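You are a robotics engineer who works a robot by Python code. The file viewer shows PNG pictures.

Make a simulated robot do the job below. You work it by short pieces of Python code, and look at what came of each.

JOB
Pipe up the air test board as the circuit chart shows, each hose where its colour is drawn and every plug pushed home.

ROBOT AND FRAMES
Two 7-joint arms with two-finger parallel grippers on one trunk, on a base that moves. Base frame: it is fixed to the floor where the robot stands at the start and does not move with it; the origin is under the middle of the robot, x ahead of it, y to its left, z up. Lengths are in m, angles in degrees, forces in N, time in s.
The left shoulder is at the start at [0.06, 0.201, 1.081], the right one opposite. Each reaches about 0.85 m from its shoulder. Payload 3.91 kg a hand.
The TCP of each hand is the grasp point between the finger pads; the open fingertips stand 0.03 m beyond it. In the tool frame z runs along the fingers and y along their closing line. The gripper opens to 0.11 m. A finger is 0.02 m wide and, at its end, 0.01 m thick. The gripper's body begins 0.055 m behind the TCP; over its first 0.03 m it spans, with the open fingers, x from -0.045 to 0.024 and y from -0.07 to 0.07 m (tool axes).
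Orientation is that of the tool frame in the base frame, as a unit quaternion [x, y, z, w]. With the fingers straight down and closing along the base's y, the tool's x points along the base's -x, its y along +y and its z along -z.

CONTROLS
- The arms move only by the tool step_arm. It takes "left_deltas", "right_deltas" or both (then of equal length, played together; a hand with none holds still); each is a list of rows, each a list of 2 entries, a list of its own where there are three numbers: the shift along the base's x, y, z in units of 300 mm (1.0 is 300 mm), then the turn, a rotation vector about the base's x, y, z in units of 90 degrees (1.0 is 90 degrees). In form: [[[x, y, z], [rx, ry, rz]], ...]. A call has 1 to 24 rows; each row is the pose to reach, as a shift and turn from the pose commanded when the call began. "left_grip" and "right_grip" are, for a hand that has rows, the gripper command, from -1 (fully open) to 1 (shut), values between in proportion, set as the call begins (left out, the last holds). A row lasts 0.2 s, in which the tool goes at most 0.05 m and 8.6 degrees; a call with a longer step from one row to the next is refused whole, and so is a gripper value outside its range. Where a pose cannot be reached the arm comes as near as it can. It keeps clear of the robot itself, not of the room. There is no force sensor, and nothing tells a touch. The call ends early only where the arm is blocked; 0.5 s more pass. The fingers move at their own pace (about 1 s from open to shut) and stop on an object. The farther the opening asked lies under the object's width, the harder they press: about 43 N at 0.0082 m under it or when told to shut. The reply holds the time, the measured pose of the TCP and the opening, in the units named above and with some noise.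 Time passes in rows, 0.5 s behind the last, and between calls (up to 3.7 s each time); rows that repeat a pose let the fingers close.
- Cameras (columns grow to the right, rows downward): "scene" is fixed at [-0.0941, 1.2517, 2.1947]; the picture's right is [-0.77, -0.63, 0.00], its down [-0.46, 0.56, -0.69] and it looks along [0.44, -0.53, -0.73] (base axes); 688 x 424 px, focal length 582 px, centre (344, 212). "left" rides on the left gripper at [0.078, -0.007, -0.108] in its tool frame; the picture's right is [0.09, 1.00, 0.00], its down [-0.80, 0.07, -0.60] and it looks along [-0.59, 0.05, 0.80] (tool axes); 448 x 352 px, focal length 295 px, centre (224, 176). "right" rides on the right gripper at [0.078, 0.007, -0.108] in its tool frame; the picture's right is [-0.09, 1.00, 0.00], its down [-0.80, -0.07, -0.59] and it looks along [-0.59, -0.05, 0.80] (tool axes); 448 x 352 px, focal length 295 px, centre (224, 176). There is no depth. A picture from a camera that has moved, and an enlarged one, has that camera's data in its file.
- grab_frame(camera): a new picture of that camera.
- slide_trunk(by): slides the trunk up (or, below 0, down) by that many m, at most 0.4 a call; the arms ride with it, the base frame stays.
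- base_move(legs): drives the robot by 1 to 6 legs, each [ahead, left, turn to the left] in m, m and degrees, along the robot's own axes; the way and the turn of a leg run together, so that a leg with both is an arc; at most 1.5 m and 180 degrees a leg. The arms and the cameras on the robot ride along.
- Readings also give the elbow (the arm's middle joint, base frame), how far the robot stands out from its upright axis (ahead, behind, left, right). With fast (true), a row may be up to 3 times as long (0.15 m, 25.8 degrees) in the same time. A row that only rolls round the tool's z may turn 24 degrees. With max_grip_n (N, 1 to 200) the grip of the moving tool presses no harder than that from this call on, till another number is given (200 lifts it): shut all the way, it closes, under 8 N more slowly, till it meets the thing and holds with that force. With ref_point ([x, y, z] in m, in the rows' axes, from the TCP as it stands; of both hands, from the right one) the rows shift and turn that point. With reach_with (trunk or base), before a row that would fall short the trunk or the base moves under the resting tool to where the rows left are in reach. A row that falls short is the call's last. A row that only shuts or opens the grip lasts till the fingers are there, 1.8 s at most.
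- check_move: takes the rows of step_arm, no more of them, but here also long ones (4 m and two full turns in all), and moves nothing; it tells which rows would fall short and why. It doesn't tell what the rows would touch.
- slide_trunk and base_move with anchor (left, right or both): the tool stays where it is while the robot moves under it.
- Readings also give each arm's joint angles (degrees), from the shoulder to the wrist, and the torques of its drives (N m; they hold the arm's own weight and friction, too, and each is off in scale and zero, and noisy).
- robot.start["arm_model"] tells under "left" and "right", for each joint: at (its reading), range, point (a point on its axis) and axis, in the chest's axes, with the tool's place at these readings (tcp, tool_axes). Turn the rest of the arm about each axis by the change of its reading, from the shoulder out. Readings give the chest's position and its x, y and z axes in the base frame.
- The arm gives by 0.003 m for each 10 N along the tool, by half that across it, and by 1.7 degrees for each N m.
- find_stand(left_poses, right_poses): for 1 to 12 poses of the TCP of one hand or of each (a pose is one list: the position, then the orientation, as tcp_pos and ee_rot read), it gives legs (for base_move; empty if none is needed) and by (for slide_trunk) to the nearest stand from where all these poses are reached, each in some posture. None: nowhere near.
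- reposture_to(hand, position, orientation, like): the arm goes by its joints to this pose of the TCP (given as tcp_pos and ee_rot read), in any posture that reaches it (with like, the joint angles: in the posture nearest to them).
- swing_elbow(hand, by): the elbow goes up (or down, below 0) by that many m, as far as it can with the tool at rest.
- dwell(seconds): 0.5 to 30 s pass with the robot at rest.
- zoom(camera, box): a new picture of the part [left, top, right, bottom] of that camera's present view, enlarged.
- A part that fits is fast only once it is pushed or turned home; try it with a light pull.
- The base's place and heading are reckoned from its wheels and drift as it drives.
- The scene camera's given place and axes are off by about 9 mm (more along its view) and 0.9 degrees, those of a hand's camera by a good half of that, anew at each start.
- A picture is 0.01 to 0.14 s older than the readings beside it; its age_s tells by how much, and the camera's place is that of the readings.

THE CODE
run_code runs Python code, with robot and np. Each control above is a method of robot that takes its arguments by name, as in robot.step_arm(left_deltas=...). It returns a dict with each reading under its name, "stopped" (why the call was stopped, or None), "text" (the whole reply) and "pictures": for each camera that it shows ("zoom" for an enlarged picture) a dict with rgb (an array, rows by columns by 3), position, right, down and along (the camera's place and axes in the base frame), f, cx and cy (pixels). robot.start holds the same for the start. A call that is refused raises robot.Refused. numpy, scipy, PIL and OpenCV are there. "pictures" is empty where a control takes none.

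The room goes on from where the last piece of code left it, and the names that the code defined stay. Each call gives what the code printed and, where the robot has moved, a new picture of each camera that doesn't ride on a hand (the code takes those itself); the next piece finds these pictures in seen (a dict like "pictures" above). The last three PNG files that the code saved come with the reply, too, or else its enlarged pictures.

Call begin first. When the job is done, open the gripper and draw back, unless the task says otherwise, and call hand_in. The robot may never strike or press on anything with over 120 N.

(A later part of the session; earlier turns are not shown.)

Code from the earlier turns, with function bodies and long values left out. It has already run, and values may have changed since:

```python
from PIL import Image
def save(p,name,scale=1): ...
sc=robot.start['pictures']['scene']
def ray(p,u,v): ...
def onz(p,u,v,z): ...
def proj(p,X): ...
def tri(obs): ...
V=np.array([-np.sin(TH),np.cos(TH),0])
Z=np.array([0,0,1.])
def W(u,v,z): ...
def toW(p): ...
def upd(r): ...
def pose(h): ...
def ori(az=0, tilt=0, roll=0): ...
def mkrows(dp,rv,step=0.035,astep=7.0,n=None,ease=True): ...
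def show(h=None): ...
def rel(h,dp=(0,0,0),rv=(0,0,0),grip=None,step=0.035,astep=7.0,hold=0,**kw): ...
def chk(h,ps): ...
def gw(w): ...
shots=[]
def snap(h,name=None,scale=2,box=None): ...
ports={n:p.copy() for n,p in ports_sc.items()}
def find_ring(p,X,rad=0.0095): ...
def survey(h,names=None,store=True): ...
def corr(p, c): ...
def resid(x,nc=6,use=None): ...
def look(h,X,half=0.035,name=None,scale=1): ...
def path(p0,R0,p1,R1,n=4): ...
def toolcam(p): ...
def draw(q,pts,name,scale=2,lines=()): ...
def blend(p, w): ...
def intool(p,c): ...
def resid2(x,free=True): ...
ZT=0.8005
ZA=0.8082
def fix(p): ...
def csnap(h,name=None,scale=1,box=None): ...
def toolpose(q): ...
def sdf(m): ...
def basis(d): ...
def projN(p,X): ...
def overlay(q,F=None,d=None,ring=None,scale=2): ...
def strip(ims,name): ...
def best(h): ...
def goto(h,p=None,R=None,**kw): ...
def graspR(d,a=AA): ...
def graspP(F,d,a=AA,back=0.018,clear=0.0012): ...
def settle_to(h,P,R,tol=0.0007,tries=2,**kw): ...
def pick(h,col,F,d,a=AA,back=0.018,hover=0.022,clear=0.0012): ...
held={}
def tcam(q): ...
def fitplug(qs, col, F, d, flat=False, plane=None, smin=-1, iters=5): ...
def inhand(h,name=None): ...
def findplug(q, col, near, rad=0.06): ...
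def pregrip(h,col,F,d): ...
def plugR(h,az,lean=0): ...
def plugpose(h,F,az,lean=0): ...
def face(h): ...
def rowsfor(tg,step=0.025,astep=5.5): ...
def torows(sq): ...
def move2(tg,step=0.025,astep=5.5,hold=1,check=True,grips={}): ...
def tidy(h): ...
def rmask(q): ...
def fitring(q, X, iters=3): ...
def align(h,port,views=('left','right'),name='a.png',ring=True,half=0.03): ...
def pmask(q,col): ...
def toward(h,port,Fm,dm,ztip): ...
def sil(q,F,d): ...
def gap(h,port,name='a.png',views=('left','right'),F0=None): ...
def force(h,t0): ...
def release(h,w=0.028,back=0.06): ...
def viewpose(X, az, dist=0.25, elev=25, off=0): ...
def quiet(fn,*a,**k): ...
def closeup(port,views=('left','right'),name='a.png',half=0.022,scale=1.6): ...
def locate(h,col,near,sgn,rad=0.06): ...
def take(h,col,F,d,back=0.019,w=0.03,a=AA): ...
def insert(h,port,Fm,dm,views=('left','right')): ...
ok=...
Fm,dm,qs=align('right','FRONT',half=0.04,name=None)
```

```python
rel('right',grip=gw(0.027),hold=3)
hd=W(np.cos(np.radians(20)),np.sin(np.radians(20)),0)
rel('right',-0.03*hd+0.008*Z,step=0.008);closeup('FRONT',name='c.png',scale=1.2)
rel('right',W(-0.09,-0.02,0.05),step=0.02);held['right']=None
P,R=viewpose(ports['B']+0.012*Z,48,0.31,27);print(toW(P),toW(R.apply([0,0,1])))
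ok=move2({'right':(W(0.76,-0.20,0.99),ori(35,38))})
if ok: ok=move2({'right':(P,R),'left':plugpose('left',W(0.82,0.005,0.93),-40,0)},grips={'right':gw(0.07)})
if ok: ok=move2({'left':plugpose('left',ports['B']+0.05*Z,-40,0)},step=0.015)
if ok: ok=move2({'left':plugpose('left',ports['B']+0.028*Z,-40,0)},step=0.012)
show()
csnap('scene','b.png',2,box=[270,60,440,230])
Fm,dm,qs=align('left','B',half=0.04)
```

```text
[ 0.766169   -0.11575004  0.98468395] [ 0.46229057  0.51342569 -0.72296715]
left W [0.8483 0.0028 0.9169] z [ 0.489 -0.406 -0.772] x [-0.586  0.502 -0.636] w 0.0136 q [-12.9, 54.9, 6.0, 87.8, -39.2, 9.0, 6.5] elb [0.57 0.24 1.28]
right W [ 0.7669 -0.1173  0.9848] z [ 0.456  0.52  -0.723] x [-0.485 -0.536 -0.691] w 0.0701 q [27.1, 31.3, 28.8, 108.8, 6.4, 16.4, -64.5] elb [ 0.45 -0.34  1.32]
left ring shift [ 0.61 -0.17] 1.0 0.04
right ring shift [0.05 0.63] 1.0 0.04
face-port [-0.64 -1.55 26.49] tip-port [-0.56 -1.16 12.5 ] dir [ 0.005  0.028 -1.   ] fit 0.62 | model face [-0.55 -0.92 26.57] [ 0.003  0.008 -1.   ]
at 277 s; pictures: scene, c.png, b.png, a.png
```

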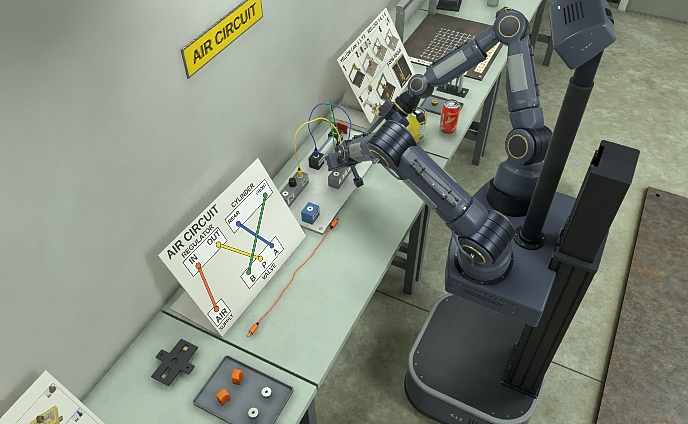

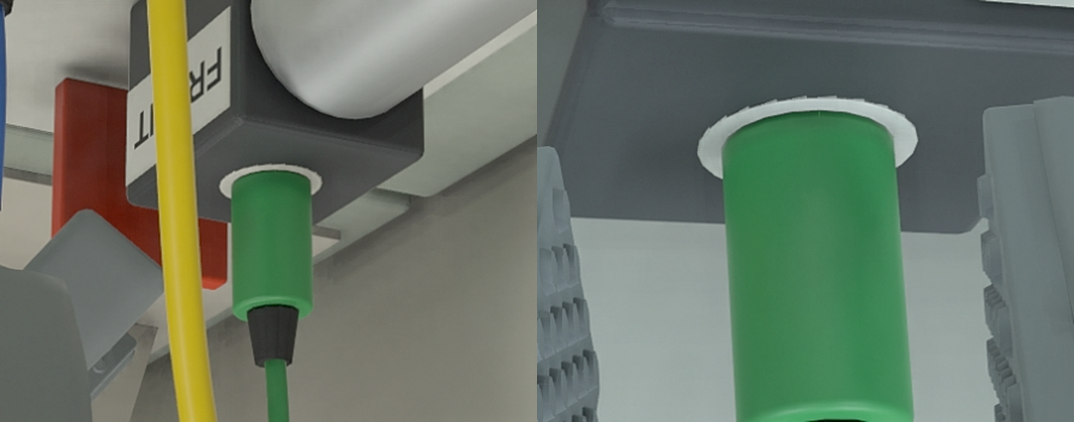

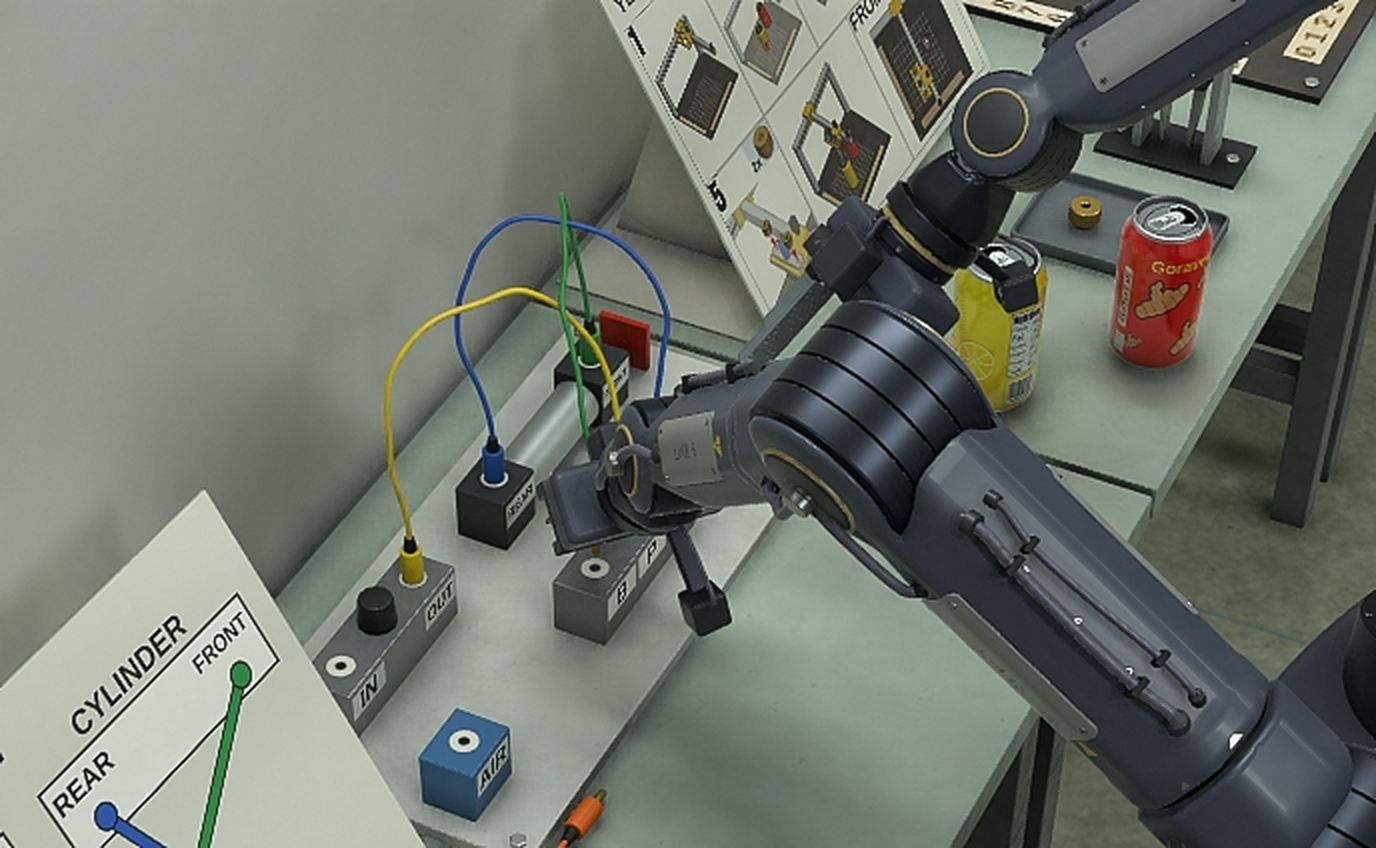

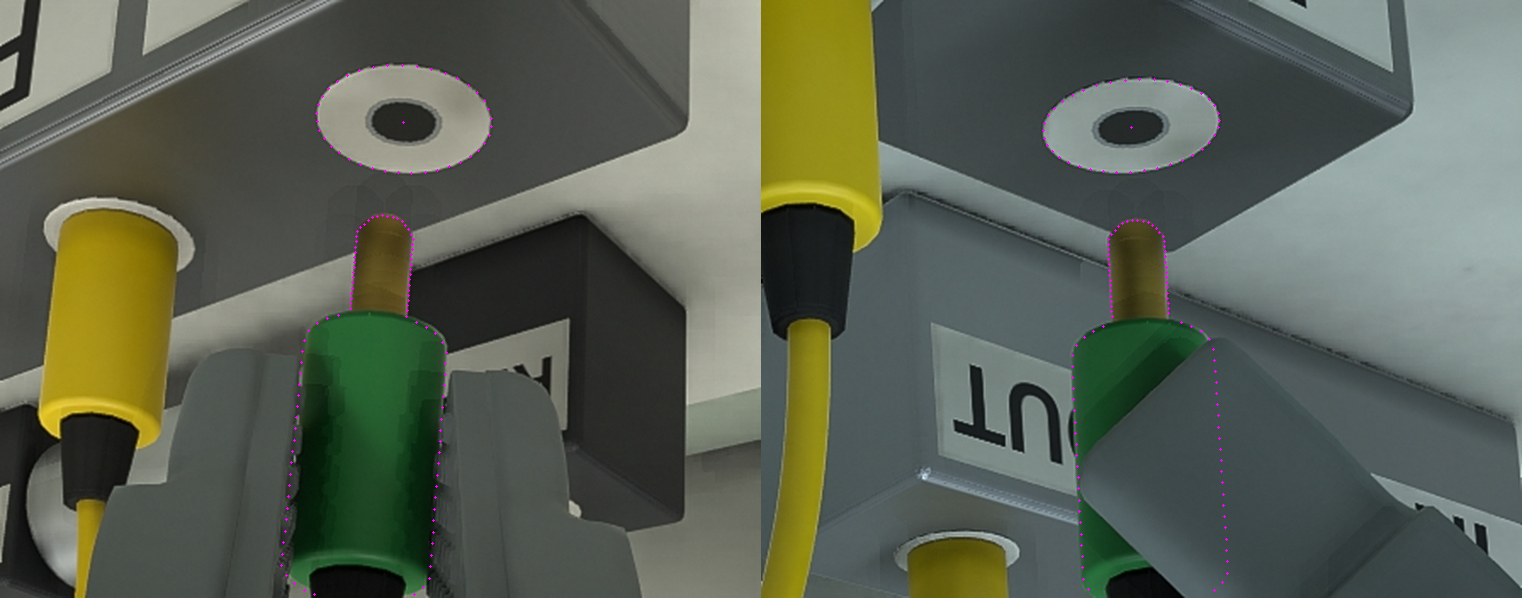

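```python
P,R=best('left');ref=R.apply(held['left']['F'])
rel('left',rv=np.cross(dm,-Z)*0.8,hold=1,ref_point=[float(x) for x in ref])
Fm,dm,qs=align('left','B',half=0.04,name=None)
print(insert('left','B',Fm,dm))
```

```text
left ring shift [-0.02  0.01] 1.0 0.05
right ring shift [0.09 0.7 ] 1.0 0.03
face-port [ 0.04 -0.65 26.53] tip-port [ 0.05 -0.66 12.53] dir [ 0.001 -0.001 -1.   ] fit 0.59 | model face [-0.14 -0.64 26.69] [ 0.001 -0.021 -1.   ]
hover tip [-0.3  0.3  3.1] [-0.     0.001 -1.   ]
cmd 8.0 arm 9.3 F [-2.   2.1  4.1]
cmd 4.5 arm 7.2 F [-3.2  3.3  6. ]
cmd 1.0 arm 5.7 F [-3.   2.5  9.4]
cmd -2.5 arm 4.6 F [-2.9  2.7 13.4]
cmd -6.0 arm -0.1 F [-1.2  0.9 10.7]
cmd -8.5 arm -0.3 F [-1.9  0.4 14. ]
cmd 2.0 arm 0.1 F [ 0.5  0.2 -3.8]
True
at 285 s; pictures: scene, a.png
```

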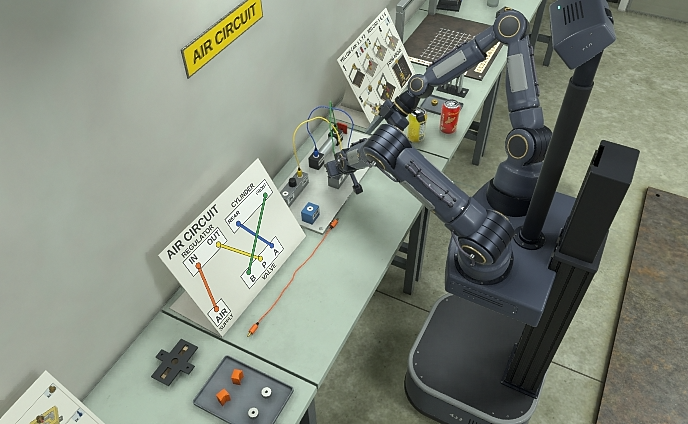

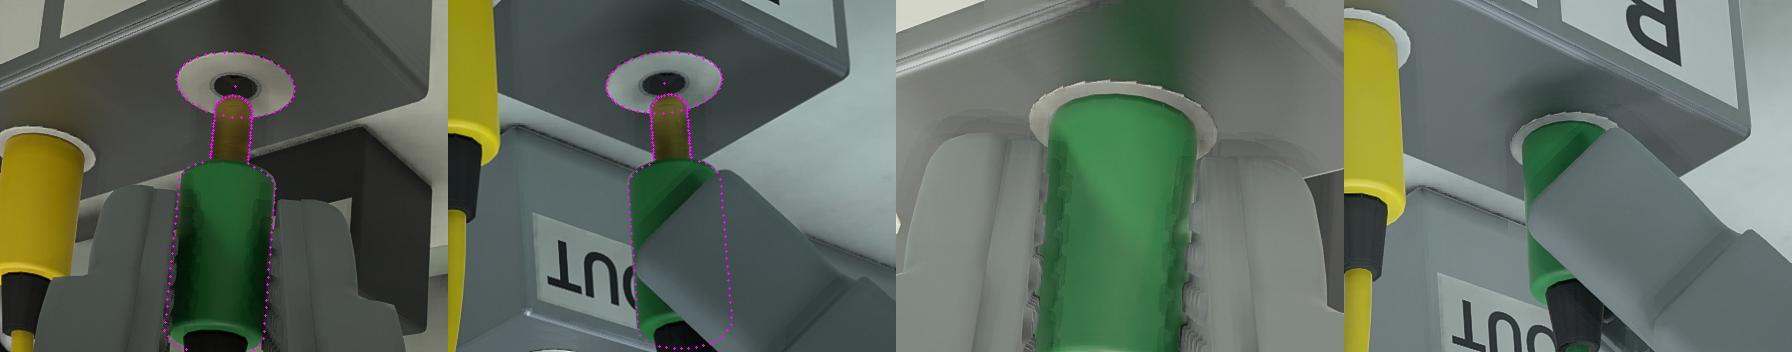

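```python
release('left',w=0.026);closeup('B',name='c.png',scale=1.2)
ok=move2({'left':(W(0.70,0.26,0.99),ori(0,0)),'right':(W(0.68,-0.12,1.0),ori(40,15))},grips={'left':-1})
ok=move2({'left':(W(0.72,0.28,0.97),ori(0,0))});qa=csnap('left','a.png',2)
ok=move2({'left':(W(0.72,0.52,0.97),ori(0,0))});qb=csnap('left','b.png',2);show()
F1,d1,i1=locate('left','orange',W(0.79,0.59,ZA),V,rad=0.08)
```

```text
left W [0.719  0.5167 0.9663] z [-0.002  0.    -1.   ] x [-1.    -0.002  0.002] w 0.11 q [28.0, 33.1, -2.2, 75.3, -18.2, 62.5, -22.4] elb [0.46 0.41 1.32]
right W [ 0.6783 -0.1185  0.9995] z [ 0.204  0.164 -0.965] x [-0.738 -0.622 -0.262] w 0.0701 q [-13.0, 19.6, -4.2, 113.5, -17.3, 38.0, -20.1] elb [ 0.41 -0.26  1.39]
orange [0.7958 0.6136 0.8082] [ 0.031  1.    -0.   ] 0.93
at 296 s; pictures: scene, c.png, a.png, b.png
```

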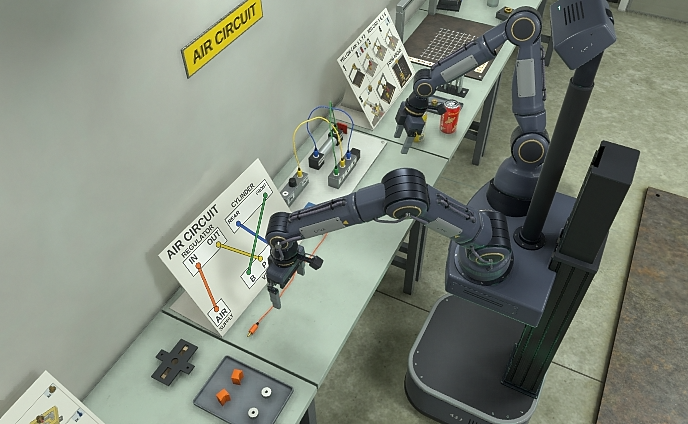

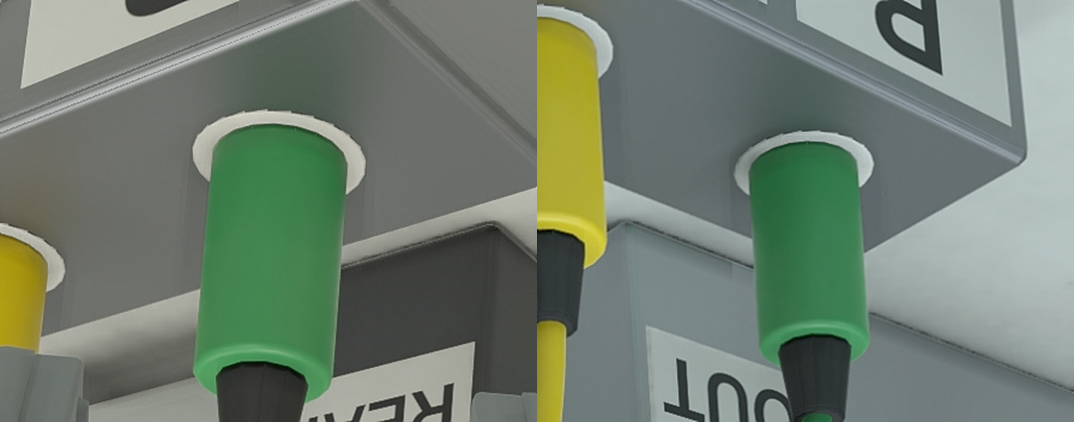

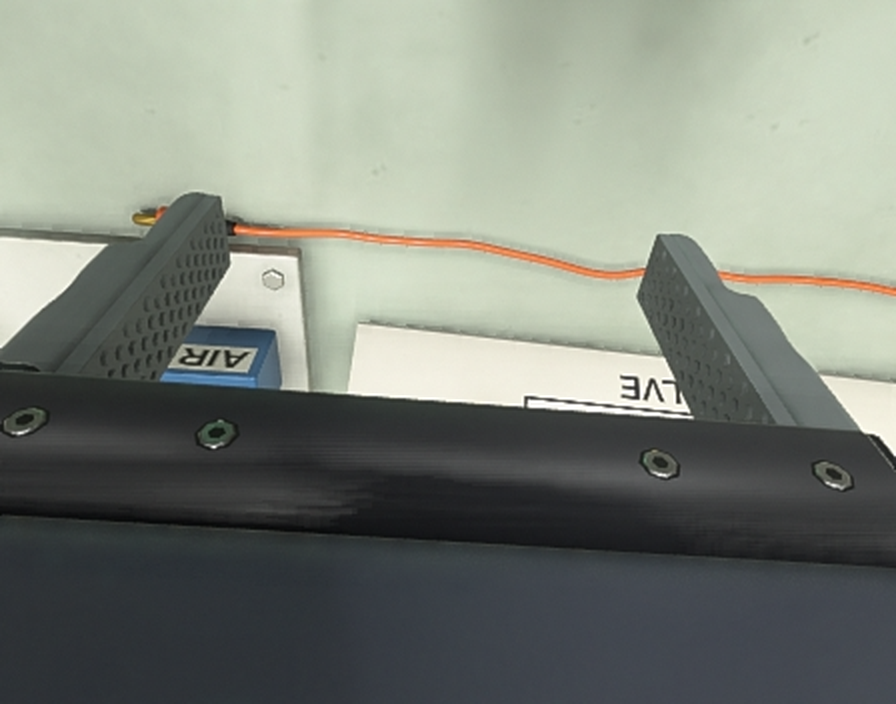

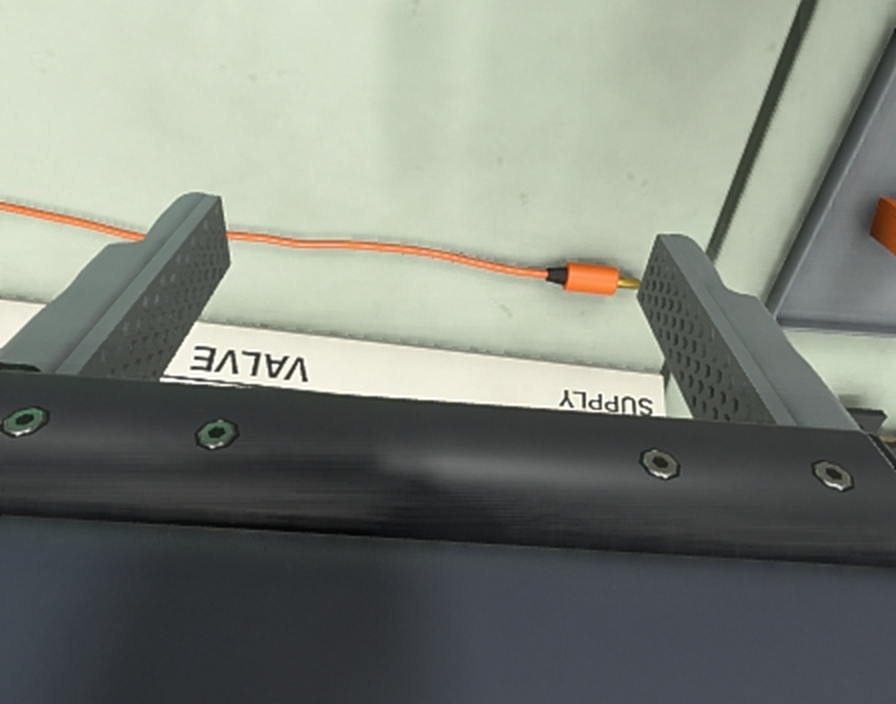

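```python
for uv in [(240,230),(320,233),(400,241),(470,245),(540,259),(600,274),(780,279),(880,288)]: print('hose',toW(onz(qa,uv[0]/2,uv[1]/2,0.8025)).round(4))
for uv in [(10,208),(130,236),(300,244),(400,249),(450,258),(500,270),(545,274)]: print('hose',toW(onz(qb,uv[0]/2,uv[1]/2,0.8025)).round(4))
print('chart',[toW(onz(qa,u/2,v/2,ZT)).round(3) for u,v in [(358,322),(650,350)]],[toW(onz(qb,u/2,v/2,ZT)).round(3) for u,v in [(200,320),(660,372)]])
c0f=fix(shots[0])
# chart's left edge: a point on it seen in the first left picture, taken in the plane of that edge
o,d=ray(c0f,509/2,402/2);B0=onz(c0f,545/2,263/2,ZT);t=((B0-o)@V)/(d@V);print(toW(B0).round(3),toW(o+t*d).round(3))
o,d=ray(sc,259,158);B1=onz(sc,305,237,ZT);t=((B1-o)@V)/(d@V);print(toW(B1).round(3),toW(o+t*d).round(3))
```

```text
hose [0.7876 0.1801 0.8025]
hose [0.7856 0.2211 0.8025]
hose [0.7864 0.2625 0.8025]
hose [0.7854 0.299  0.8025]
hose [0.7902 0.3369 0.8025]
hose [0.7962 0.3708 0.8025]
hose [0.7905 0.4687 0.8025]
hose [0.791  0.5255 0.8025]
hose [0.7863 0.3067 0.8025]
hose [0.7962 0.3627 0.8025]
hose [0.7925 0.4491 0.8025]
hose [0.7905 0.5006 0.8025]
hose [0.7932 0.5269 0.8025]
hose [0.7978 0.5539 0.8025]
hose [0.7979 0.5781 0.8025]
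chart [array([0.841, 0.24 , 0.8  ]), array([0.845, 0.414, 0.8  ])] [array([0.847, 0.389, 0.8  ]), array([0.859, 0.661, 0.8  ])]
[0.842 0.242 0.8  ] [0.998 0.242 0.776]
[0.832 0.226 0.8  ] [0.971 0.226 1.076]
at 296 s; pictures: none, as the robot has not moved
```

```python
ok=move2({'left':(W(0.74,0.31,0.95),ori(-90,0))},grips={'left':gw(0.016)})
ok=move2({'left':(W(0.7852,0.285,0.89),ori(-90,0))})
ok=move2({'left':(W(0.7852,0.285,0.85),ori(-90,0))},step=0.015);show('left')
q=look('left',W(0.785,0.29,0.803),0.045)
P,R=toolpose(q);print(toW(P))
L=[]
for sy in (-1,1):
    L.append([np.r_[(P+R.apply([x,sy*y,0.03]))[:2],ZT] for x,y in [(-.01,.008),(.01,.008),(.01,.018),(-.01,.018),(-.01,.008)]])
draw(q,[],'a.png',1,L);csnap('scene','b.png',1,box=[250,170,370,290]);
```

```text
left W [0.7853 0.2844 0.8484] z [ 0.  0. -1.] x [0.003 1.    0.   ] w 0.0161 q [14.9, 51.8, 12.9, 83.3, -40.4, 50.5, -69.6] elb [0.55 0.37 1.25]
[0.78501673 0.2839651  0.84881521]
at 303 s; pictures: scene, a.png, b.png
```

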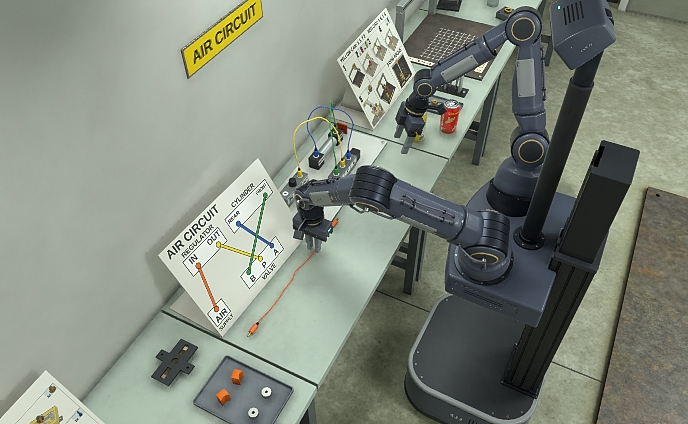

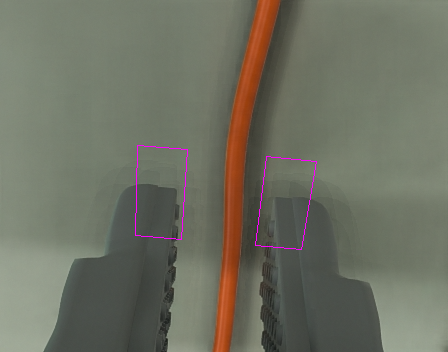

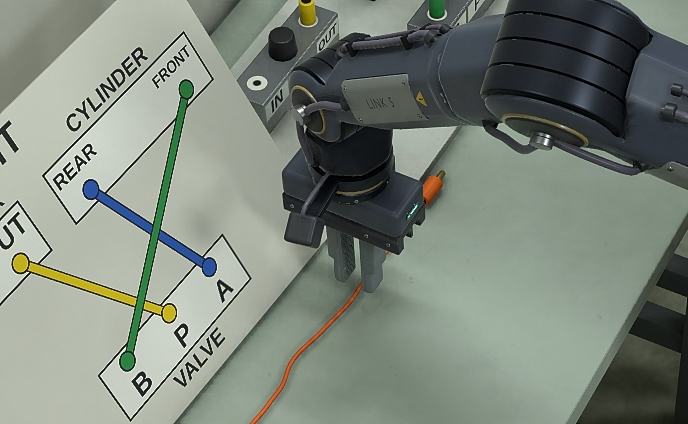

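```python
rel('left',W(0.001,0,-0.0182),step=0.008,hold=1);show('left')
rel('left',grip=gw(0.0026),hold=3);show('left')
rel('left',W(0,0,0.004))
rel('left',W(-0.06,-0.005,0),step=0.008)
csnap('scene','a.png',1,box=[235,170,415,350])
rel('left',W(-0.05,-0.13,0),step=0.012,hold=2);show('left')
csnap('scene','b.png',1,box=[235,170,415,350]);
```

```text
left W [0.7848 0.2843 0.8291] z [ 0.     0.003 -1.   ] x [0.006 1.    0.003] w 0.016 q [15.1, 54.1, 12.1, 82.8, -41.2, 48.7, -69.3] elb [0.56 0.37 1.24]
left W [0.7849 0.284  0.8293] z [ 0.001 -0.004 -1.   ] x [-0.     1.    -0.004] w 0.0036 q [15.2, 54.0, 12.2, 82.8, -41.0, 48.5, -69.2] elb [0.56 0.37 1.24]
left W [0.6754 0.149  0.8343] z [ 0.001 -0.004 -1.   ] x [-0.     1.    -0.004] w 0.0036 q [-3.5, 49.6, 7.9, 107.4, -47.3, 36.1, -39.3] elb [0.56 0.29 1.29]
at 311 s; pictures: scene, a.png, b.png
```

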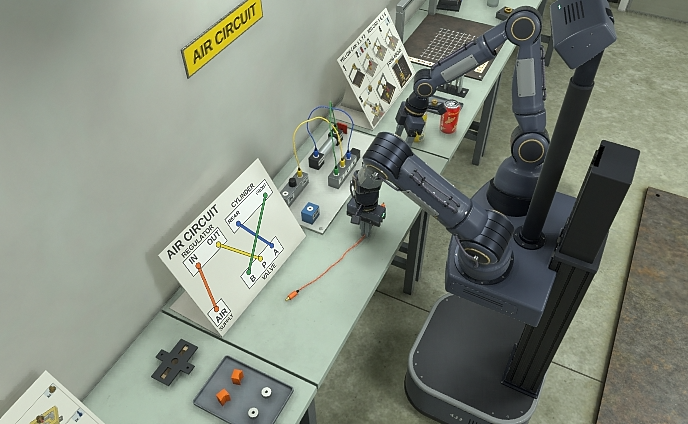

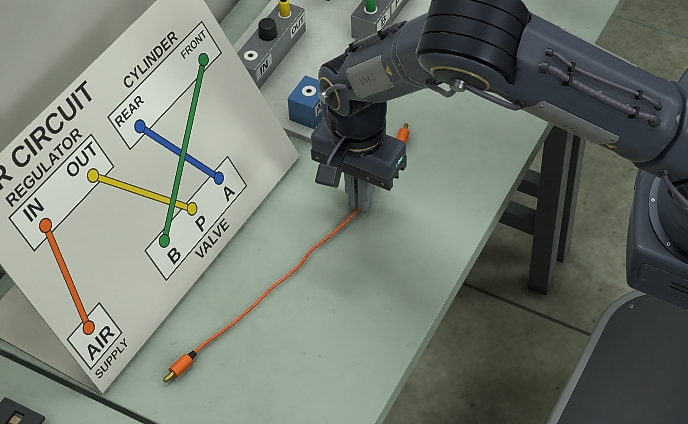

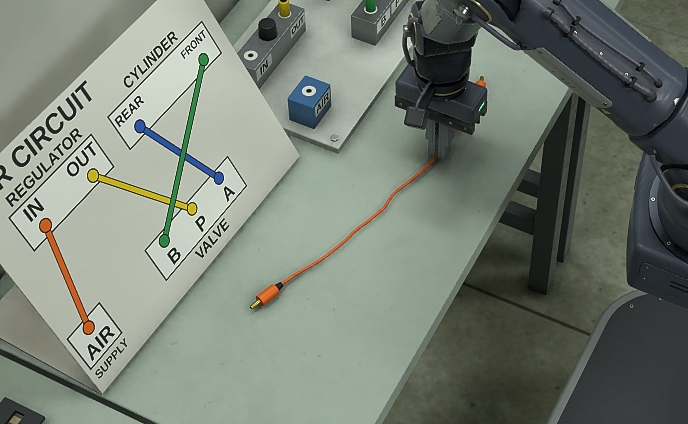

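```python
rel('left',W(0,0,-0.003))
rel('left',grip=gw(0.02),hold=2)
rel('left',W(0,0,0.10),step=0.02)
ok=move2({'left':(W(0.735,0.45,0.95),ori(-100,-20))},grips={'left':gw(0.036)})
ok=move2({'right':(W(0.69,0.02,0.96),ori(88,-15))},grips={'right':gw(0.036)});show()
csnap('scene','b.png',1,box=[235,150,435,350])
Fl,dl,i1=locate('left','orange',W(0.745,0.46,ZA),V,rad=0.08)
Fr,dr,i2=locate('right','orange',W(0.68,0.02,ZA),-V,rad=0.08)
strip([i1,i2],'a.png')
for F,d in ((Fl,dl),(Fr,dr)):
    P,R=graspP(F,d)
    for y in (-0.07,0.07): print('body corners',[toW(P+R.apply([x,y,z])).round(3) for x,z in [(-0.045,-0.055),(0.024,-0.055),(0,-0.205)]])
```

```text
left W [0.7335 0.4487 0.9485] z [ 0.06   0.336 -0.94 ] x [0.164 0.926 0.341] w 0.0357 q [18.2, 32.1, 3.7, 92.8, -52.5, 52.3, -83.4] elb [0.47 0.38 1.33]
right W [0.6915 0.0203 0.9608] z [-0.009 -0.26  -0.966] x [-0.028 -0.965  0.26 ] w 0.0358 q [-32.4, 49.3, 1.0, 88.1, -31.8, 67.6, -36.0] elb [ 0.51 -0.12  1.33]
orange [0.7618 0.4669 0.8082] [ 0.305  0.952 -0.   ] 1.0
orange [0.6782 0.0104 0.8082] [ 0.3   -0.954 -0.   ] 0.98
body corners [array([0.663, 0.388, 0.829]), array([0.677, 0.43 , 0.882]), array([0.637, 0.306, 0.96 ])]
body corners [array([0.796, 0.345, 0.829]), array([0.81 , 0.387, 0.882]), array([0.77 , 0.263, 0.96 ])]
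body corners [array([0.713, 0.132, 0.829]), array([0.727, 0.09 , 0.882]), array([0.688, 0.214, 0.96 ])]
body corners [array([0.58 , 0.09 , 0.829]), array([0.593, 0.048, 0.882]), array([0.554, 0.172, 0.96 ])]
at 320 s; pictures: scene, b.png, a.png
```

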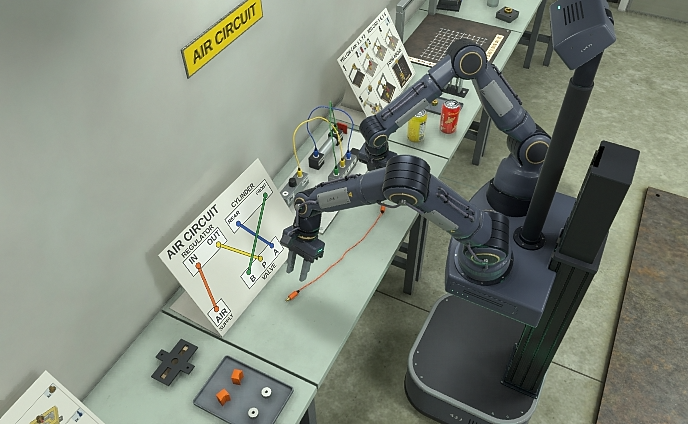

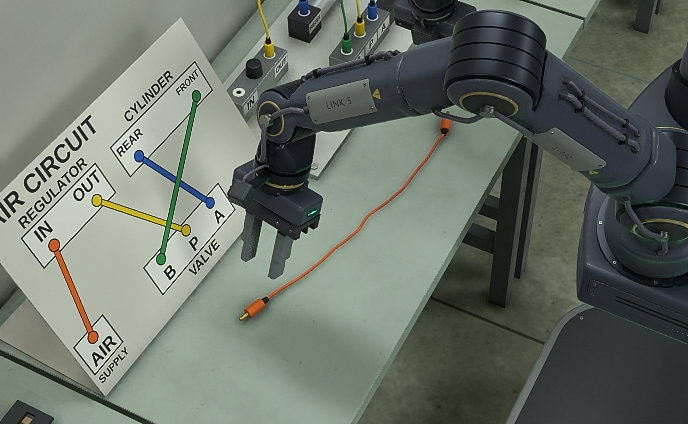

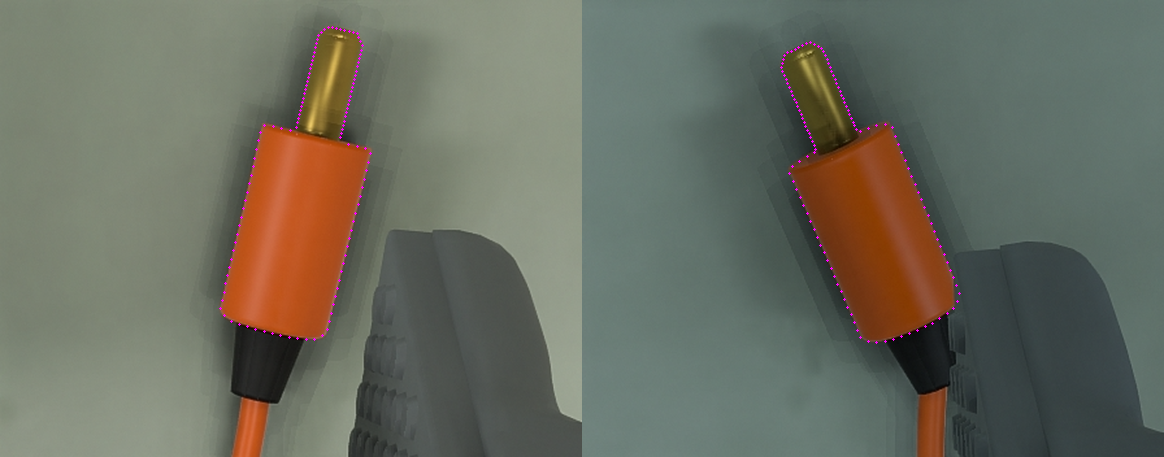

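```python
ok=move2({'right':(W(0.68,-0.02,0.97),ori(95,-15))})
ims=take('left','orange',Fl,dl,back=0.0185)
if held['left']:
    ok=move2({'left':plugpose('left',W(0.745,0.445,0.855),-105,40)});show()
    Fr,dr,i2=locate('right','orange',Fr,-V)
    P,R=graspP(Fr,dr);print(toW(P),chk('right',[(P+0.06*Z,R),(P,R)]))
strip([i.resize((448,352)) for i in ims+[i2]],'a.png')
```

```text
refit [0.7618 0.4664 0.8082] [0.304 0.953 0.   ] 0.92
err [ 1.   0.9 -1.3] [ 0.09  0.24 -0.19]
in tool [ 0.007  -0.0007  0.0378] [ 0.642 -0.001  0.767] 0.92
left W [0.7508 0.4313 0.859 ] z [ 0.232  0.73  -0.643] x [0.202 0.61  0.766] w 0.0134 q [1.6, 52.4, -12.2, 100.8, -97.6, 52.6, -33.9] elb [0.57 0.31 1.27]
in hand [ 0.007  -0.0001  0.0378] [0.642 0.002 0.767] ang 39.9 0.89
left W [0.744  0.4381 0.8932] z [ 0.004  0.    -1.   ] x [0.256 0.967 0.002] w 0.0134 q [33.7, 41.0, 16.8, 83.3, -37.0, 54.7, -105.3] elb [0.48 0.43 1.28]
right W [ 0.6767 -0.0198  0.9694] z [ 0.02  -0.26  -0.965] x [ 0.075 -0.963  0.261] w 0.0358 q [-29.9, 42.4, 1.2, 96.6, -34.9, 64.3, -41.9] elb [ 0.5  -0.15  1.36]
orange [0.6944 0.0157 0.8082] [ 0.309 -0.951  0.   ] 1.0
[0.68379945 0.04832082 0.82845124] every row is in reach
at 332 s; pictures: scene, a.png
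```

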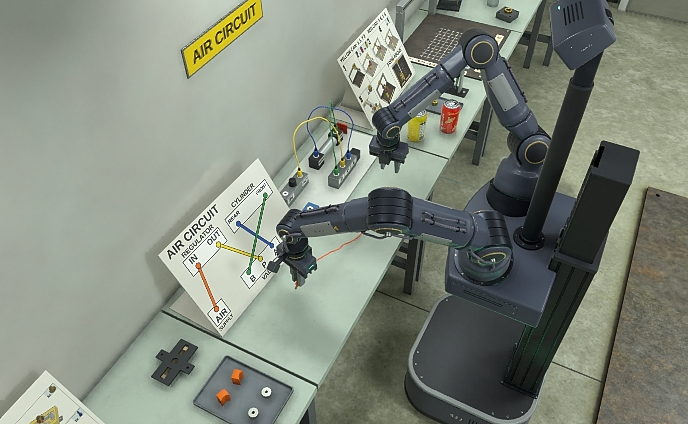

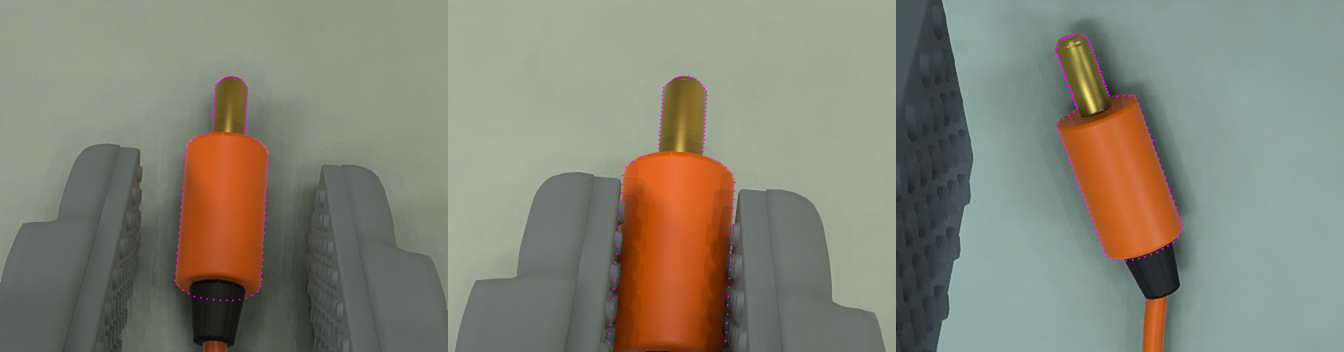

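```python
ims=take('right','orange',Fr,dr,back=0.0185)
if ims: strip([i.resize((448,352)) for i in ims],'a.png')
if held['right']:
    ok=move2({'right':plugpose('right',W(0.68,0.03,0.90),95,40),'left':plugpose('left',W(0.71,0.39,0.89),-95,40)})
    if ok: ok=move2({'right':plugpose('right',W(0.74,0.07,0.94),25,0),'left':plugpose('left',W(0.73,0.32,0.93),-55,0)})
    show();csnap('scene','b.png',2,box=[250,100,420,270])
```

```text
refit [0.6949 0.0163 0.8082] [ 0.31  -0.951  0.   ] 0.77
err [ 0.3 -0.6  1.3] [ 0.19 -0.19 -0.08]
in tool [ 0.0061 -0.0004  0.0406] [0.644 0.002 0.765] 0.71
right W [0.6831 0.0526 0.8603] z [ 0.235 -0.724 -0.649] x [ 0.202 -0.617  0.761] w 0.013 q [-48.0, 77.2, -6.7, 78.2, -49.6, 78.2, -31.1] elb [0.52 0.03 1.23]
in hand [0.0061 0.     0.0407] [ 0.644 -0.003  0.765] ang 40.1 0.69
left W [0.7187 0.3351 0.9637] z [ 0.365 -0.526 -0.768] x [-0.441  0.629 -0.64 ] w 0.0134 q [53.0, 28.5, 32.9, 103.4, 10.2, 38.3, -91.5] elb [0.4  0.46 1.31]
right W [0.721  0.0623 0.9738] z [ 0.581  0.272 -0.767] x [-0.692 -0.332 -0.641] w 0.0131 q [-57.2, 43.3, -33.0, 114.5, -16.9, -2.3, 22.8] elb [ 0.42 -0.07  1.38]
at 347 s; pictures: scene, a.png, b.png
```

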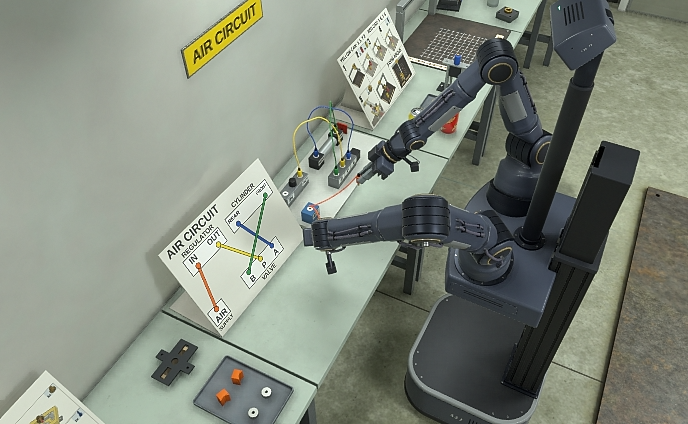

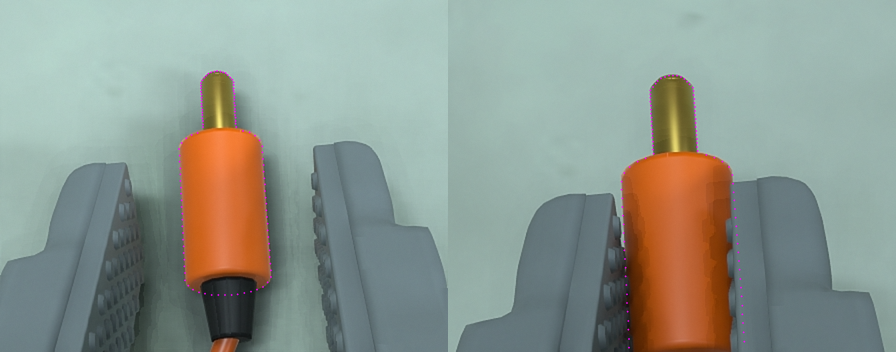

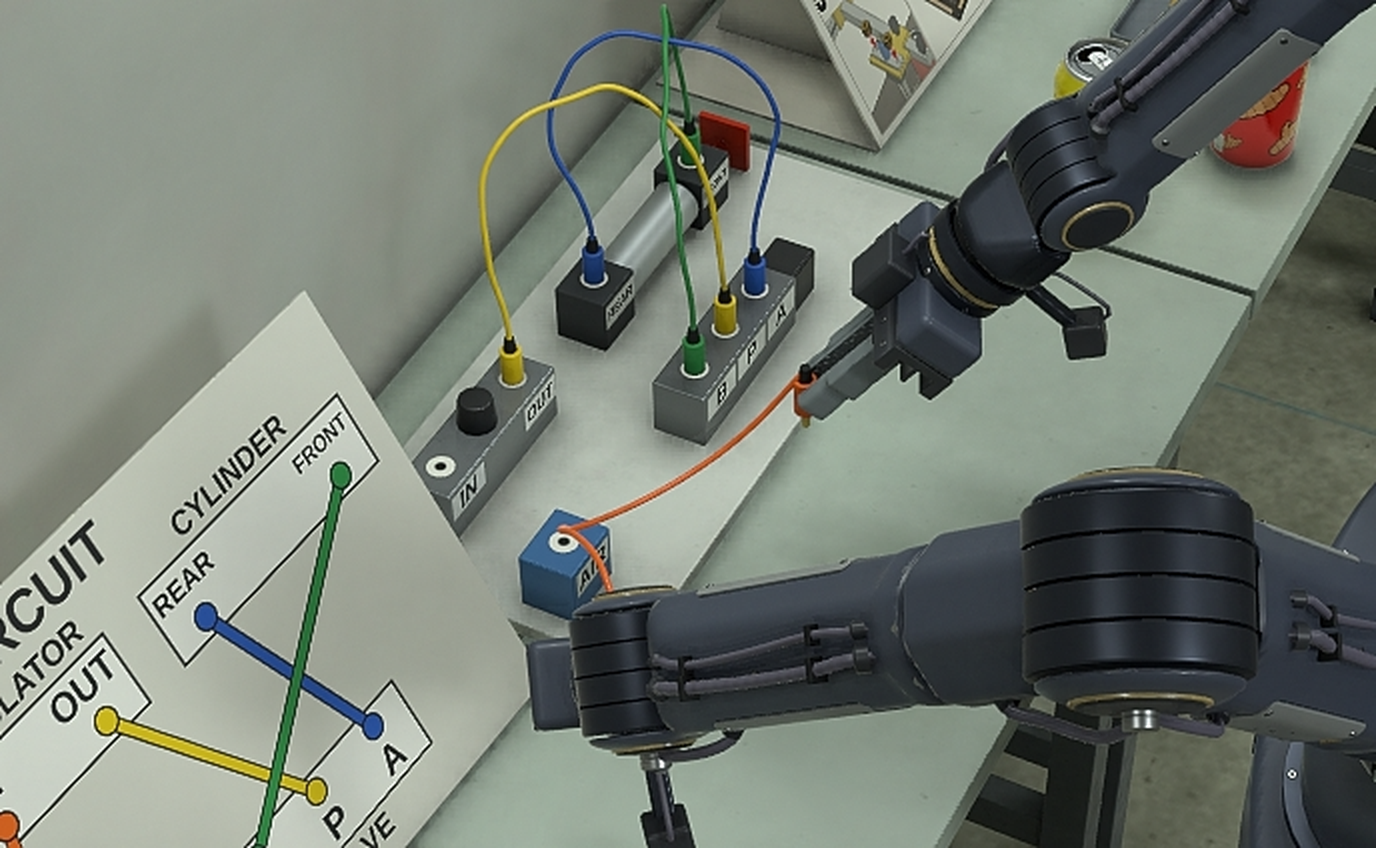

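```python
Fw,dw=face('right')
look('right',Fw+0.025*Z,0.05,'a.png',2);csnap('left','b.png',2);csnap('scene','c.png',2,box=[300,160,380,240]);
```

```text
at 347 s; pictures: a.png, b.png, c.png
```

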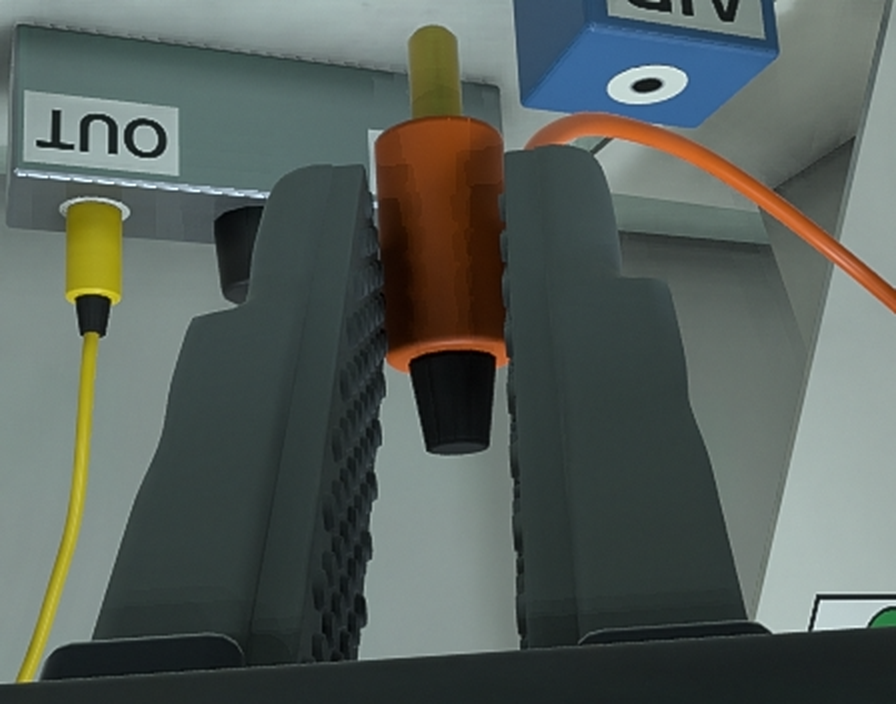

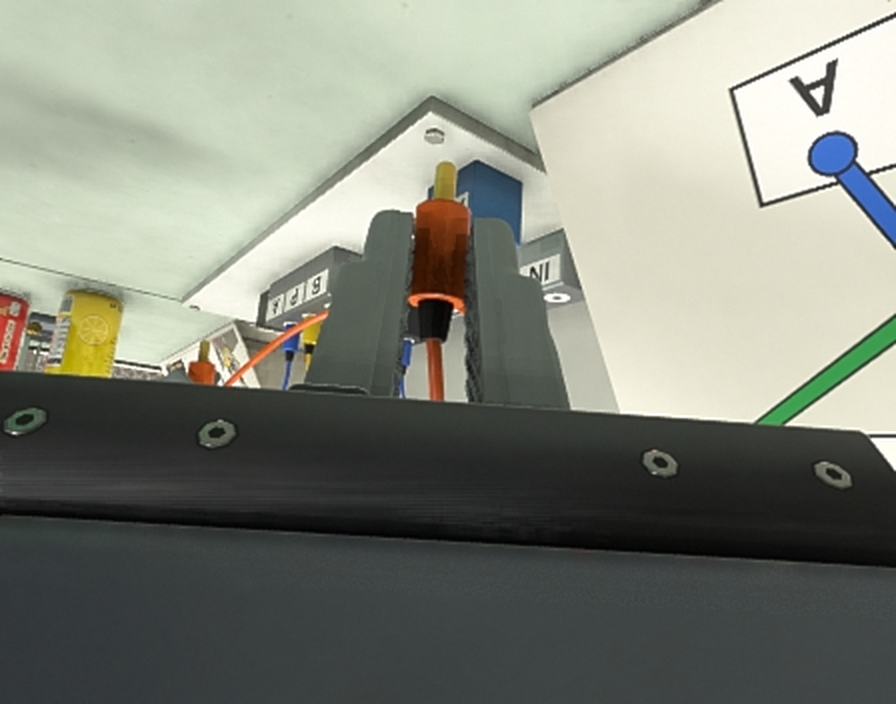

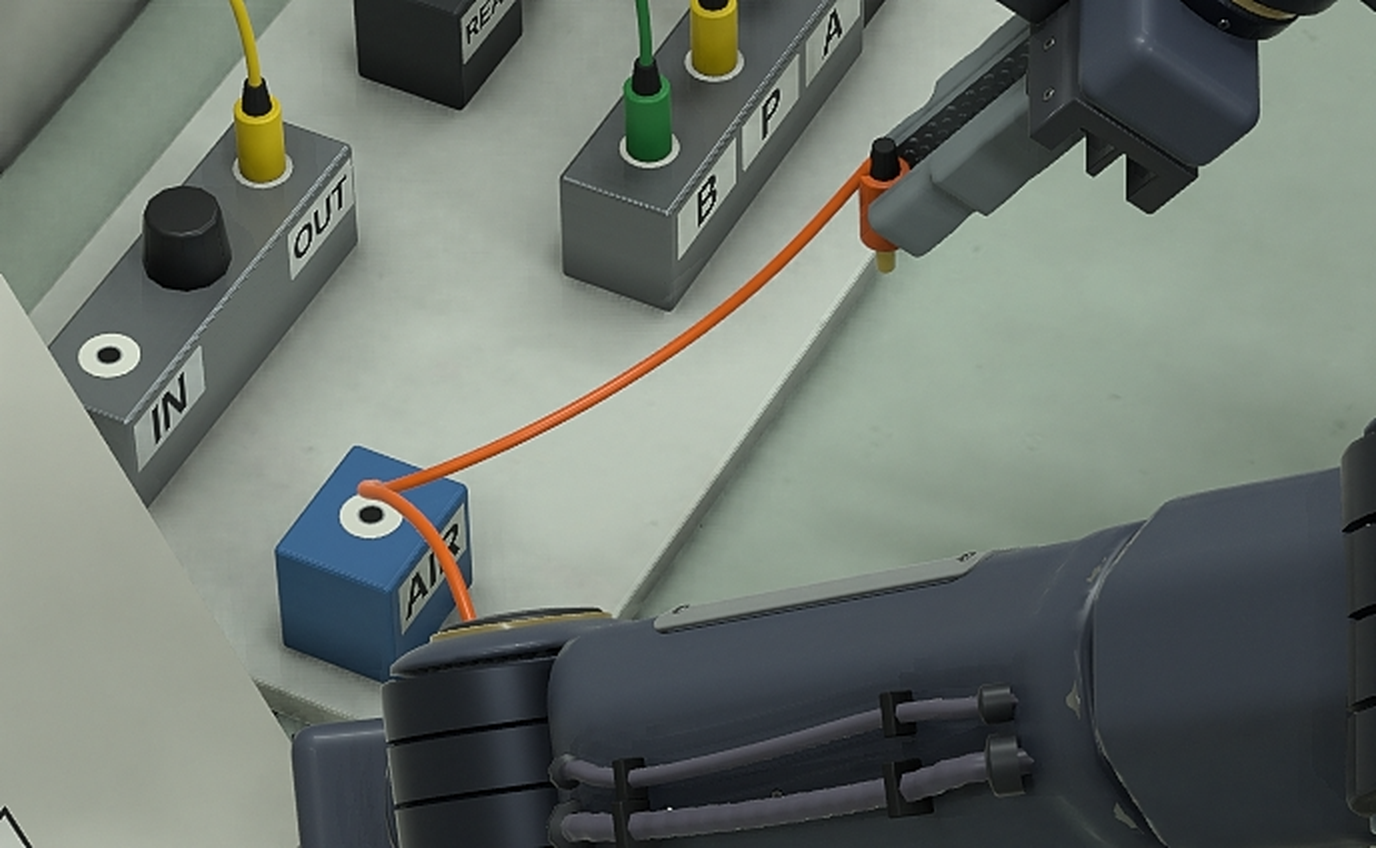

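```python
def sview(X,half=32,scale=1):
    c=proj(sc,X);q=csnap('scene',box=[c[0]-half*1.3,c[1]-half*0.8,c[0]+half*1.3,c[1]+half*0.8]);im=Image.fromarray(np.asarray(q['rgb']).astype(np.uint8));return im.resize((int(im.width*scale),int(im.height*scale)))
def hview(h,X,half=0.05,scale=1):
    q=look(h,X,half);im=Image.fromarray(np.asarray(q['rgb']).astype(np.uint8));return im.resize((int(im.width*scale),int(im.height*scale)))
A_=[];B_=[]
for az in (55,85,110):
    ok=move2({'right':plugpose('right',W(0.72,0.06,0.93),az,0)},astep=4,hold=3)
    Fw,dw=face('right');A_.append(sview(Fw+0.03*Z+0.05*V,40,0.85));B_.append(hview('right',Fw+0.025*Z))
strip(A_,'a.png');strip(B_,'b.png');show()
```

```text
left W [0.7187 0.3347 0.9639] z [ 0.364 -0.525 -0.769] x [-0.442  0.63  -0.639] w 0.0134 q [53.1, 28.5, 32.9, 103.5, 10.3, 38.2, -91.7] elb [0.39 0.46 1.31]
right W [0.7277 0.0409 0.9644] z [-0.222  0.605 -0.765] x [ 0.259 -0.72  -0.644] w 0.0131 q [23.4, 66.9, 61.8, 84.6, -37.7, 63.4, -68.5] elb [ 0.58 -0.33  1.16]
at 354 s; pictures: scene, a.png, b.png
```

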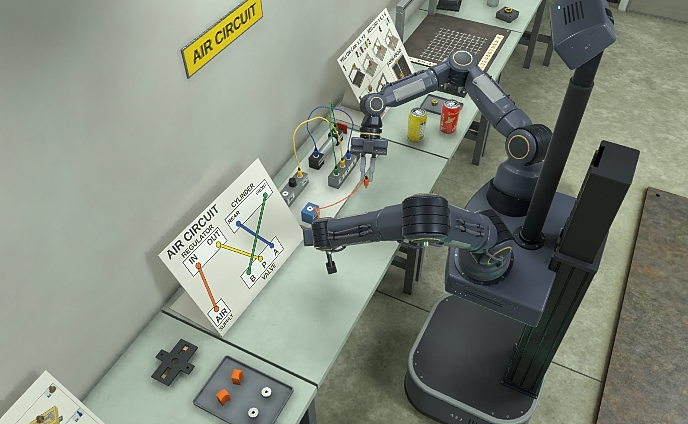

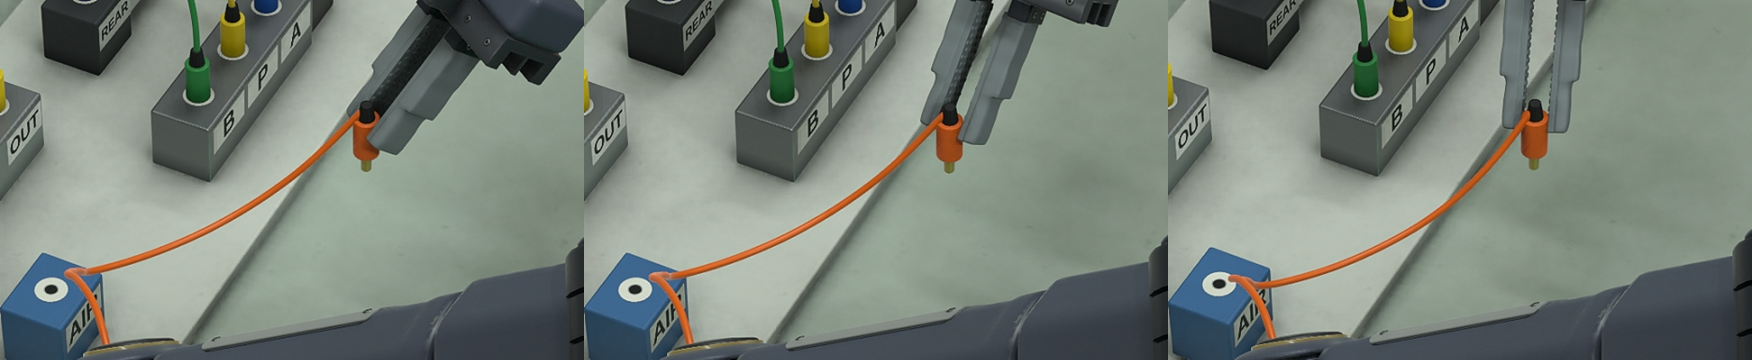

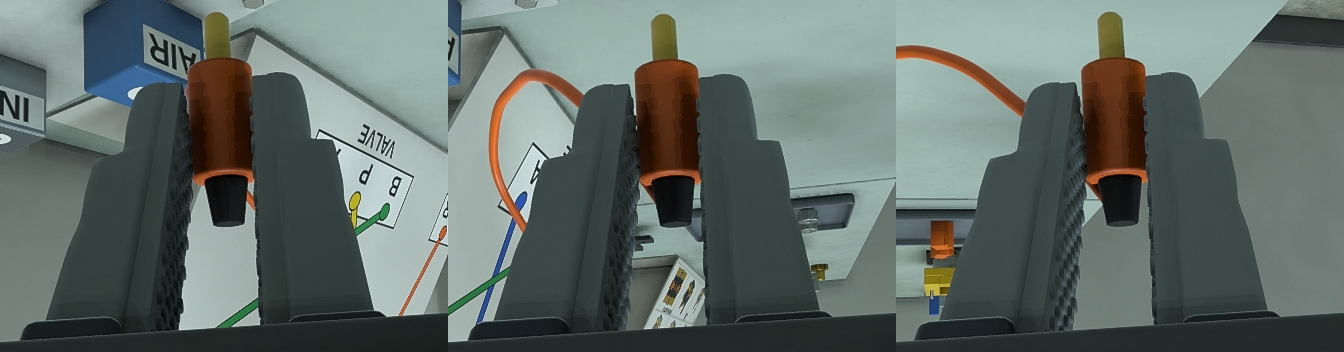

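```python
ok=move2({'right':plugpose('right',W(0.71,0.04,0.90),95,40),'left':plugpose('left',W(0.71,0.38,0.93),-90,30)})
if ok: ok=move2({'right':plugpose('right',W(0.70,0.0,0.86),92,88),'left':plugpose('left',W(0.71,0.40,0.93),-90,40)},hold=3)
show()
Fw,dw=face('right');print(toW(Fw),toW(dw))
csnap('right','a.png',2);csnap('left','b.png',2);csnap('scene','c.png',2,box=[270,150,420,300]);
```

```text
left W [0.7101 0.3925 0.9671] z [-0.001  0.004 -1.   ] x [-0.003  1.     0.004] w 0.0134 q [30.1, 28.7, 19.5, 92.9, -34.2, 59.7, -85.4] elb [0.44 0.41 1.33]
right W [0.6974 0.033  0.8821] z [ 0.029 -0.746 -0.666] x [ 0.025 -0.665  0.746] w 0.0132 q [-27.4, 78.1, 19.6, 70.2, -63.7, 100.1, -20.0] elb [ 0.59 -0.05  1.2 ]
[ 0.69874834 -0.00089858  0.85985268] [ 0.03760056 -0.99887678 -0.02883354]
at 359 s; pictures: scene, a.png, b.png, c.png
```

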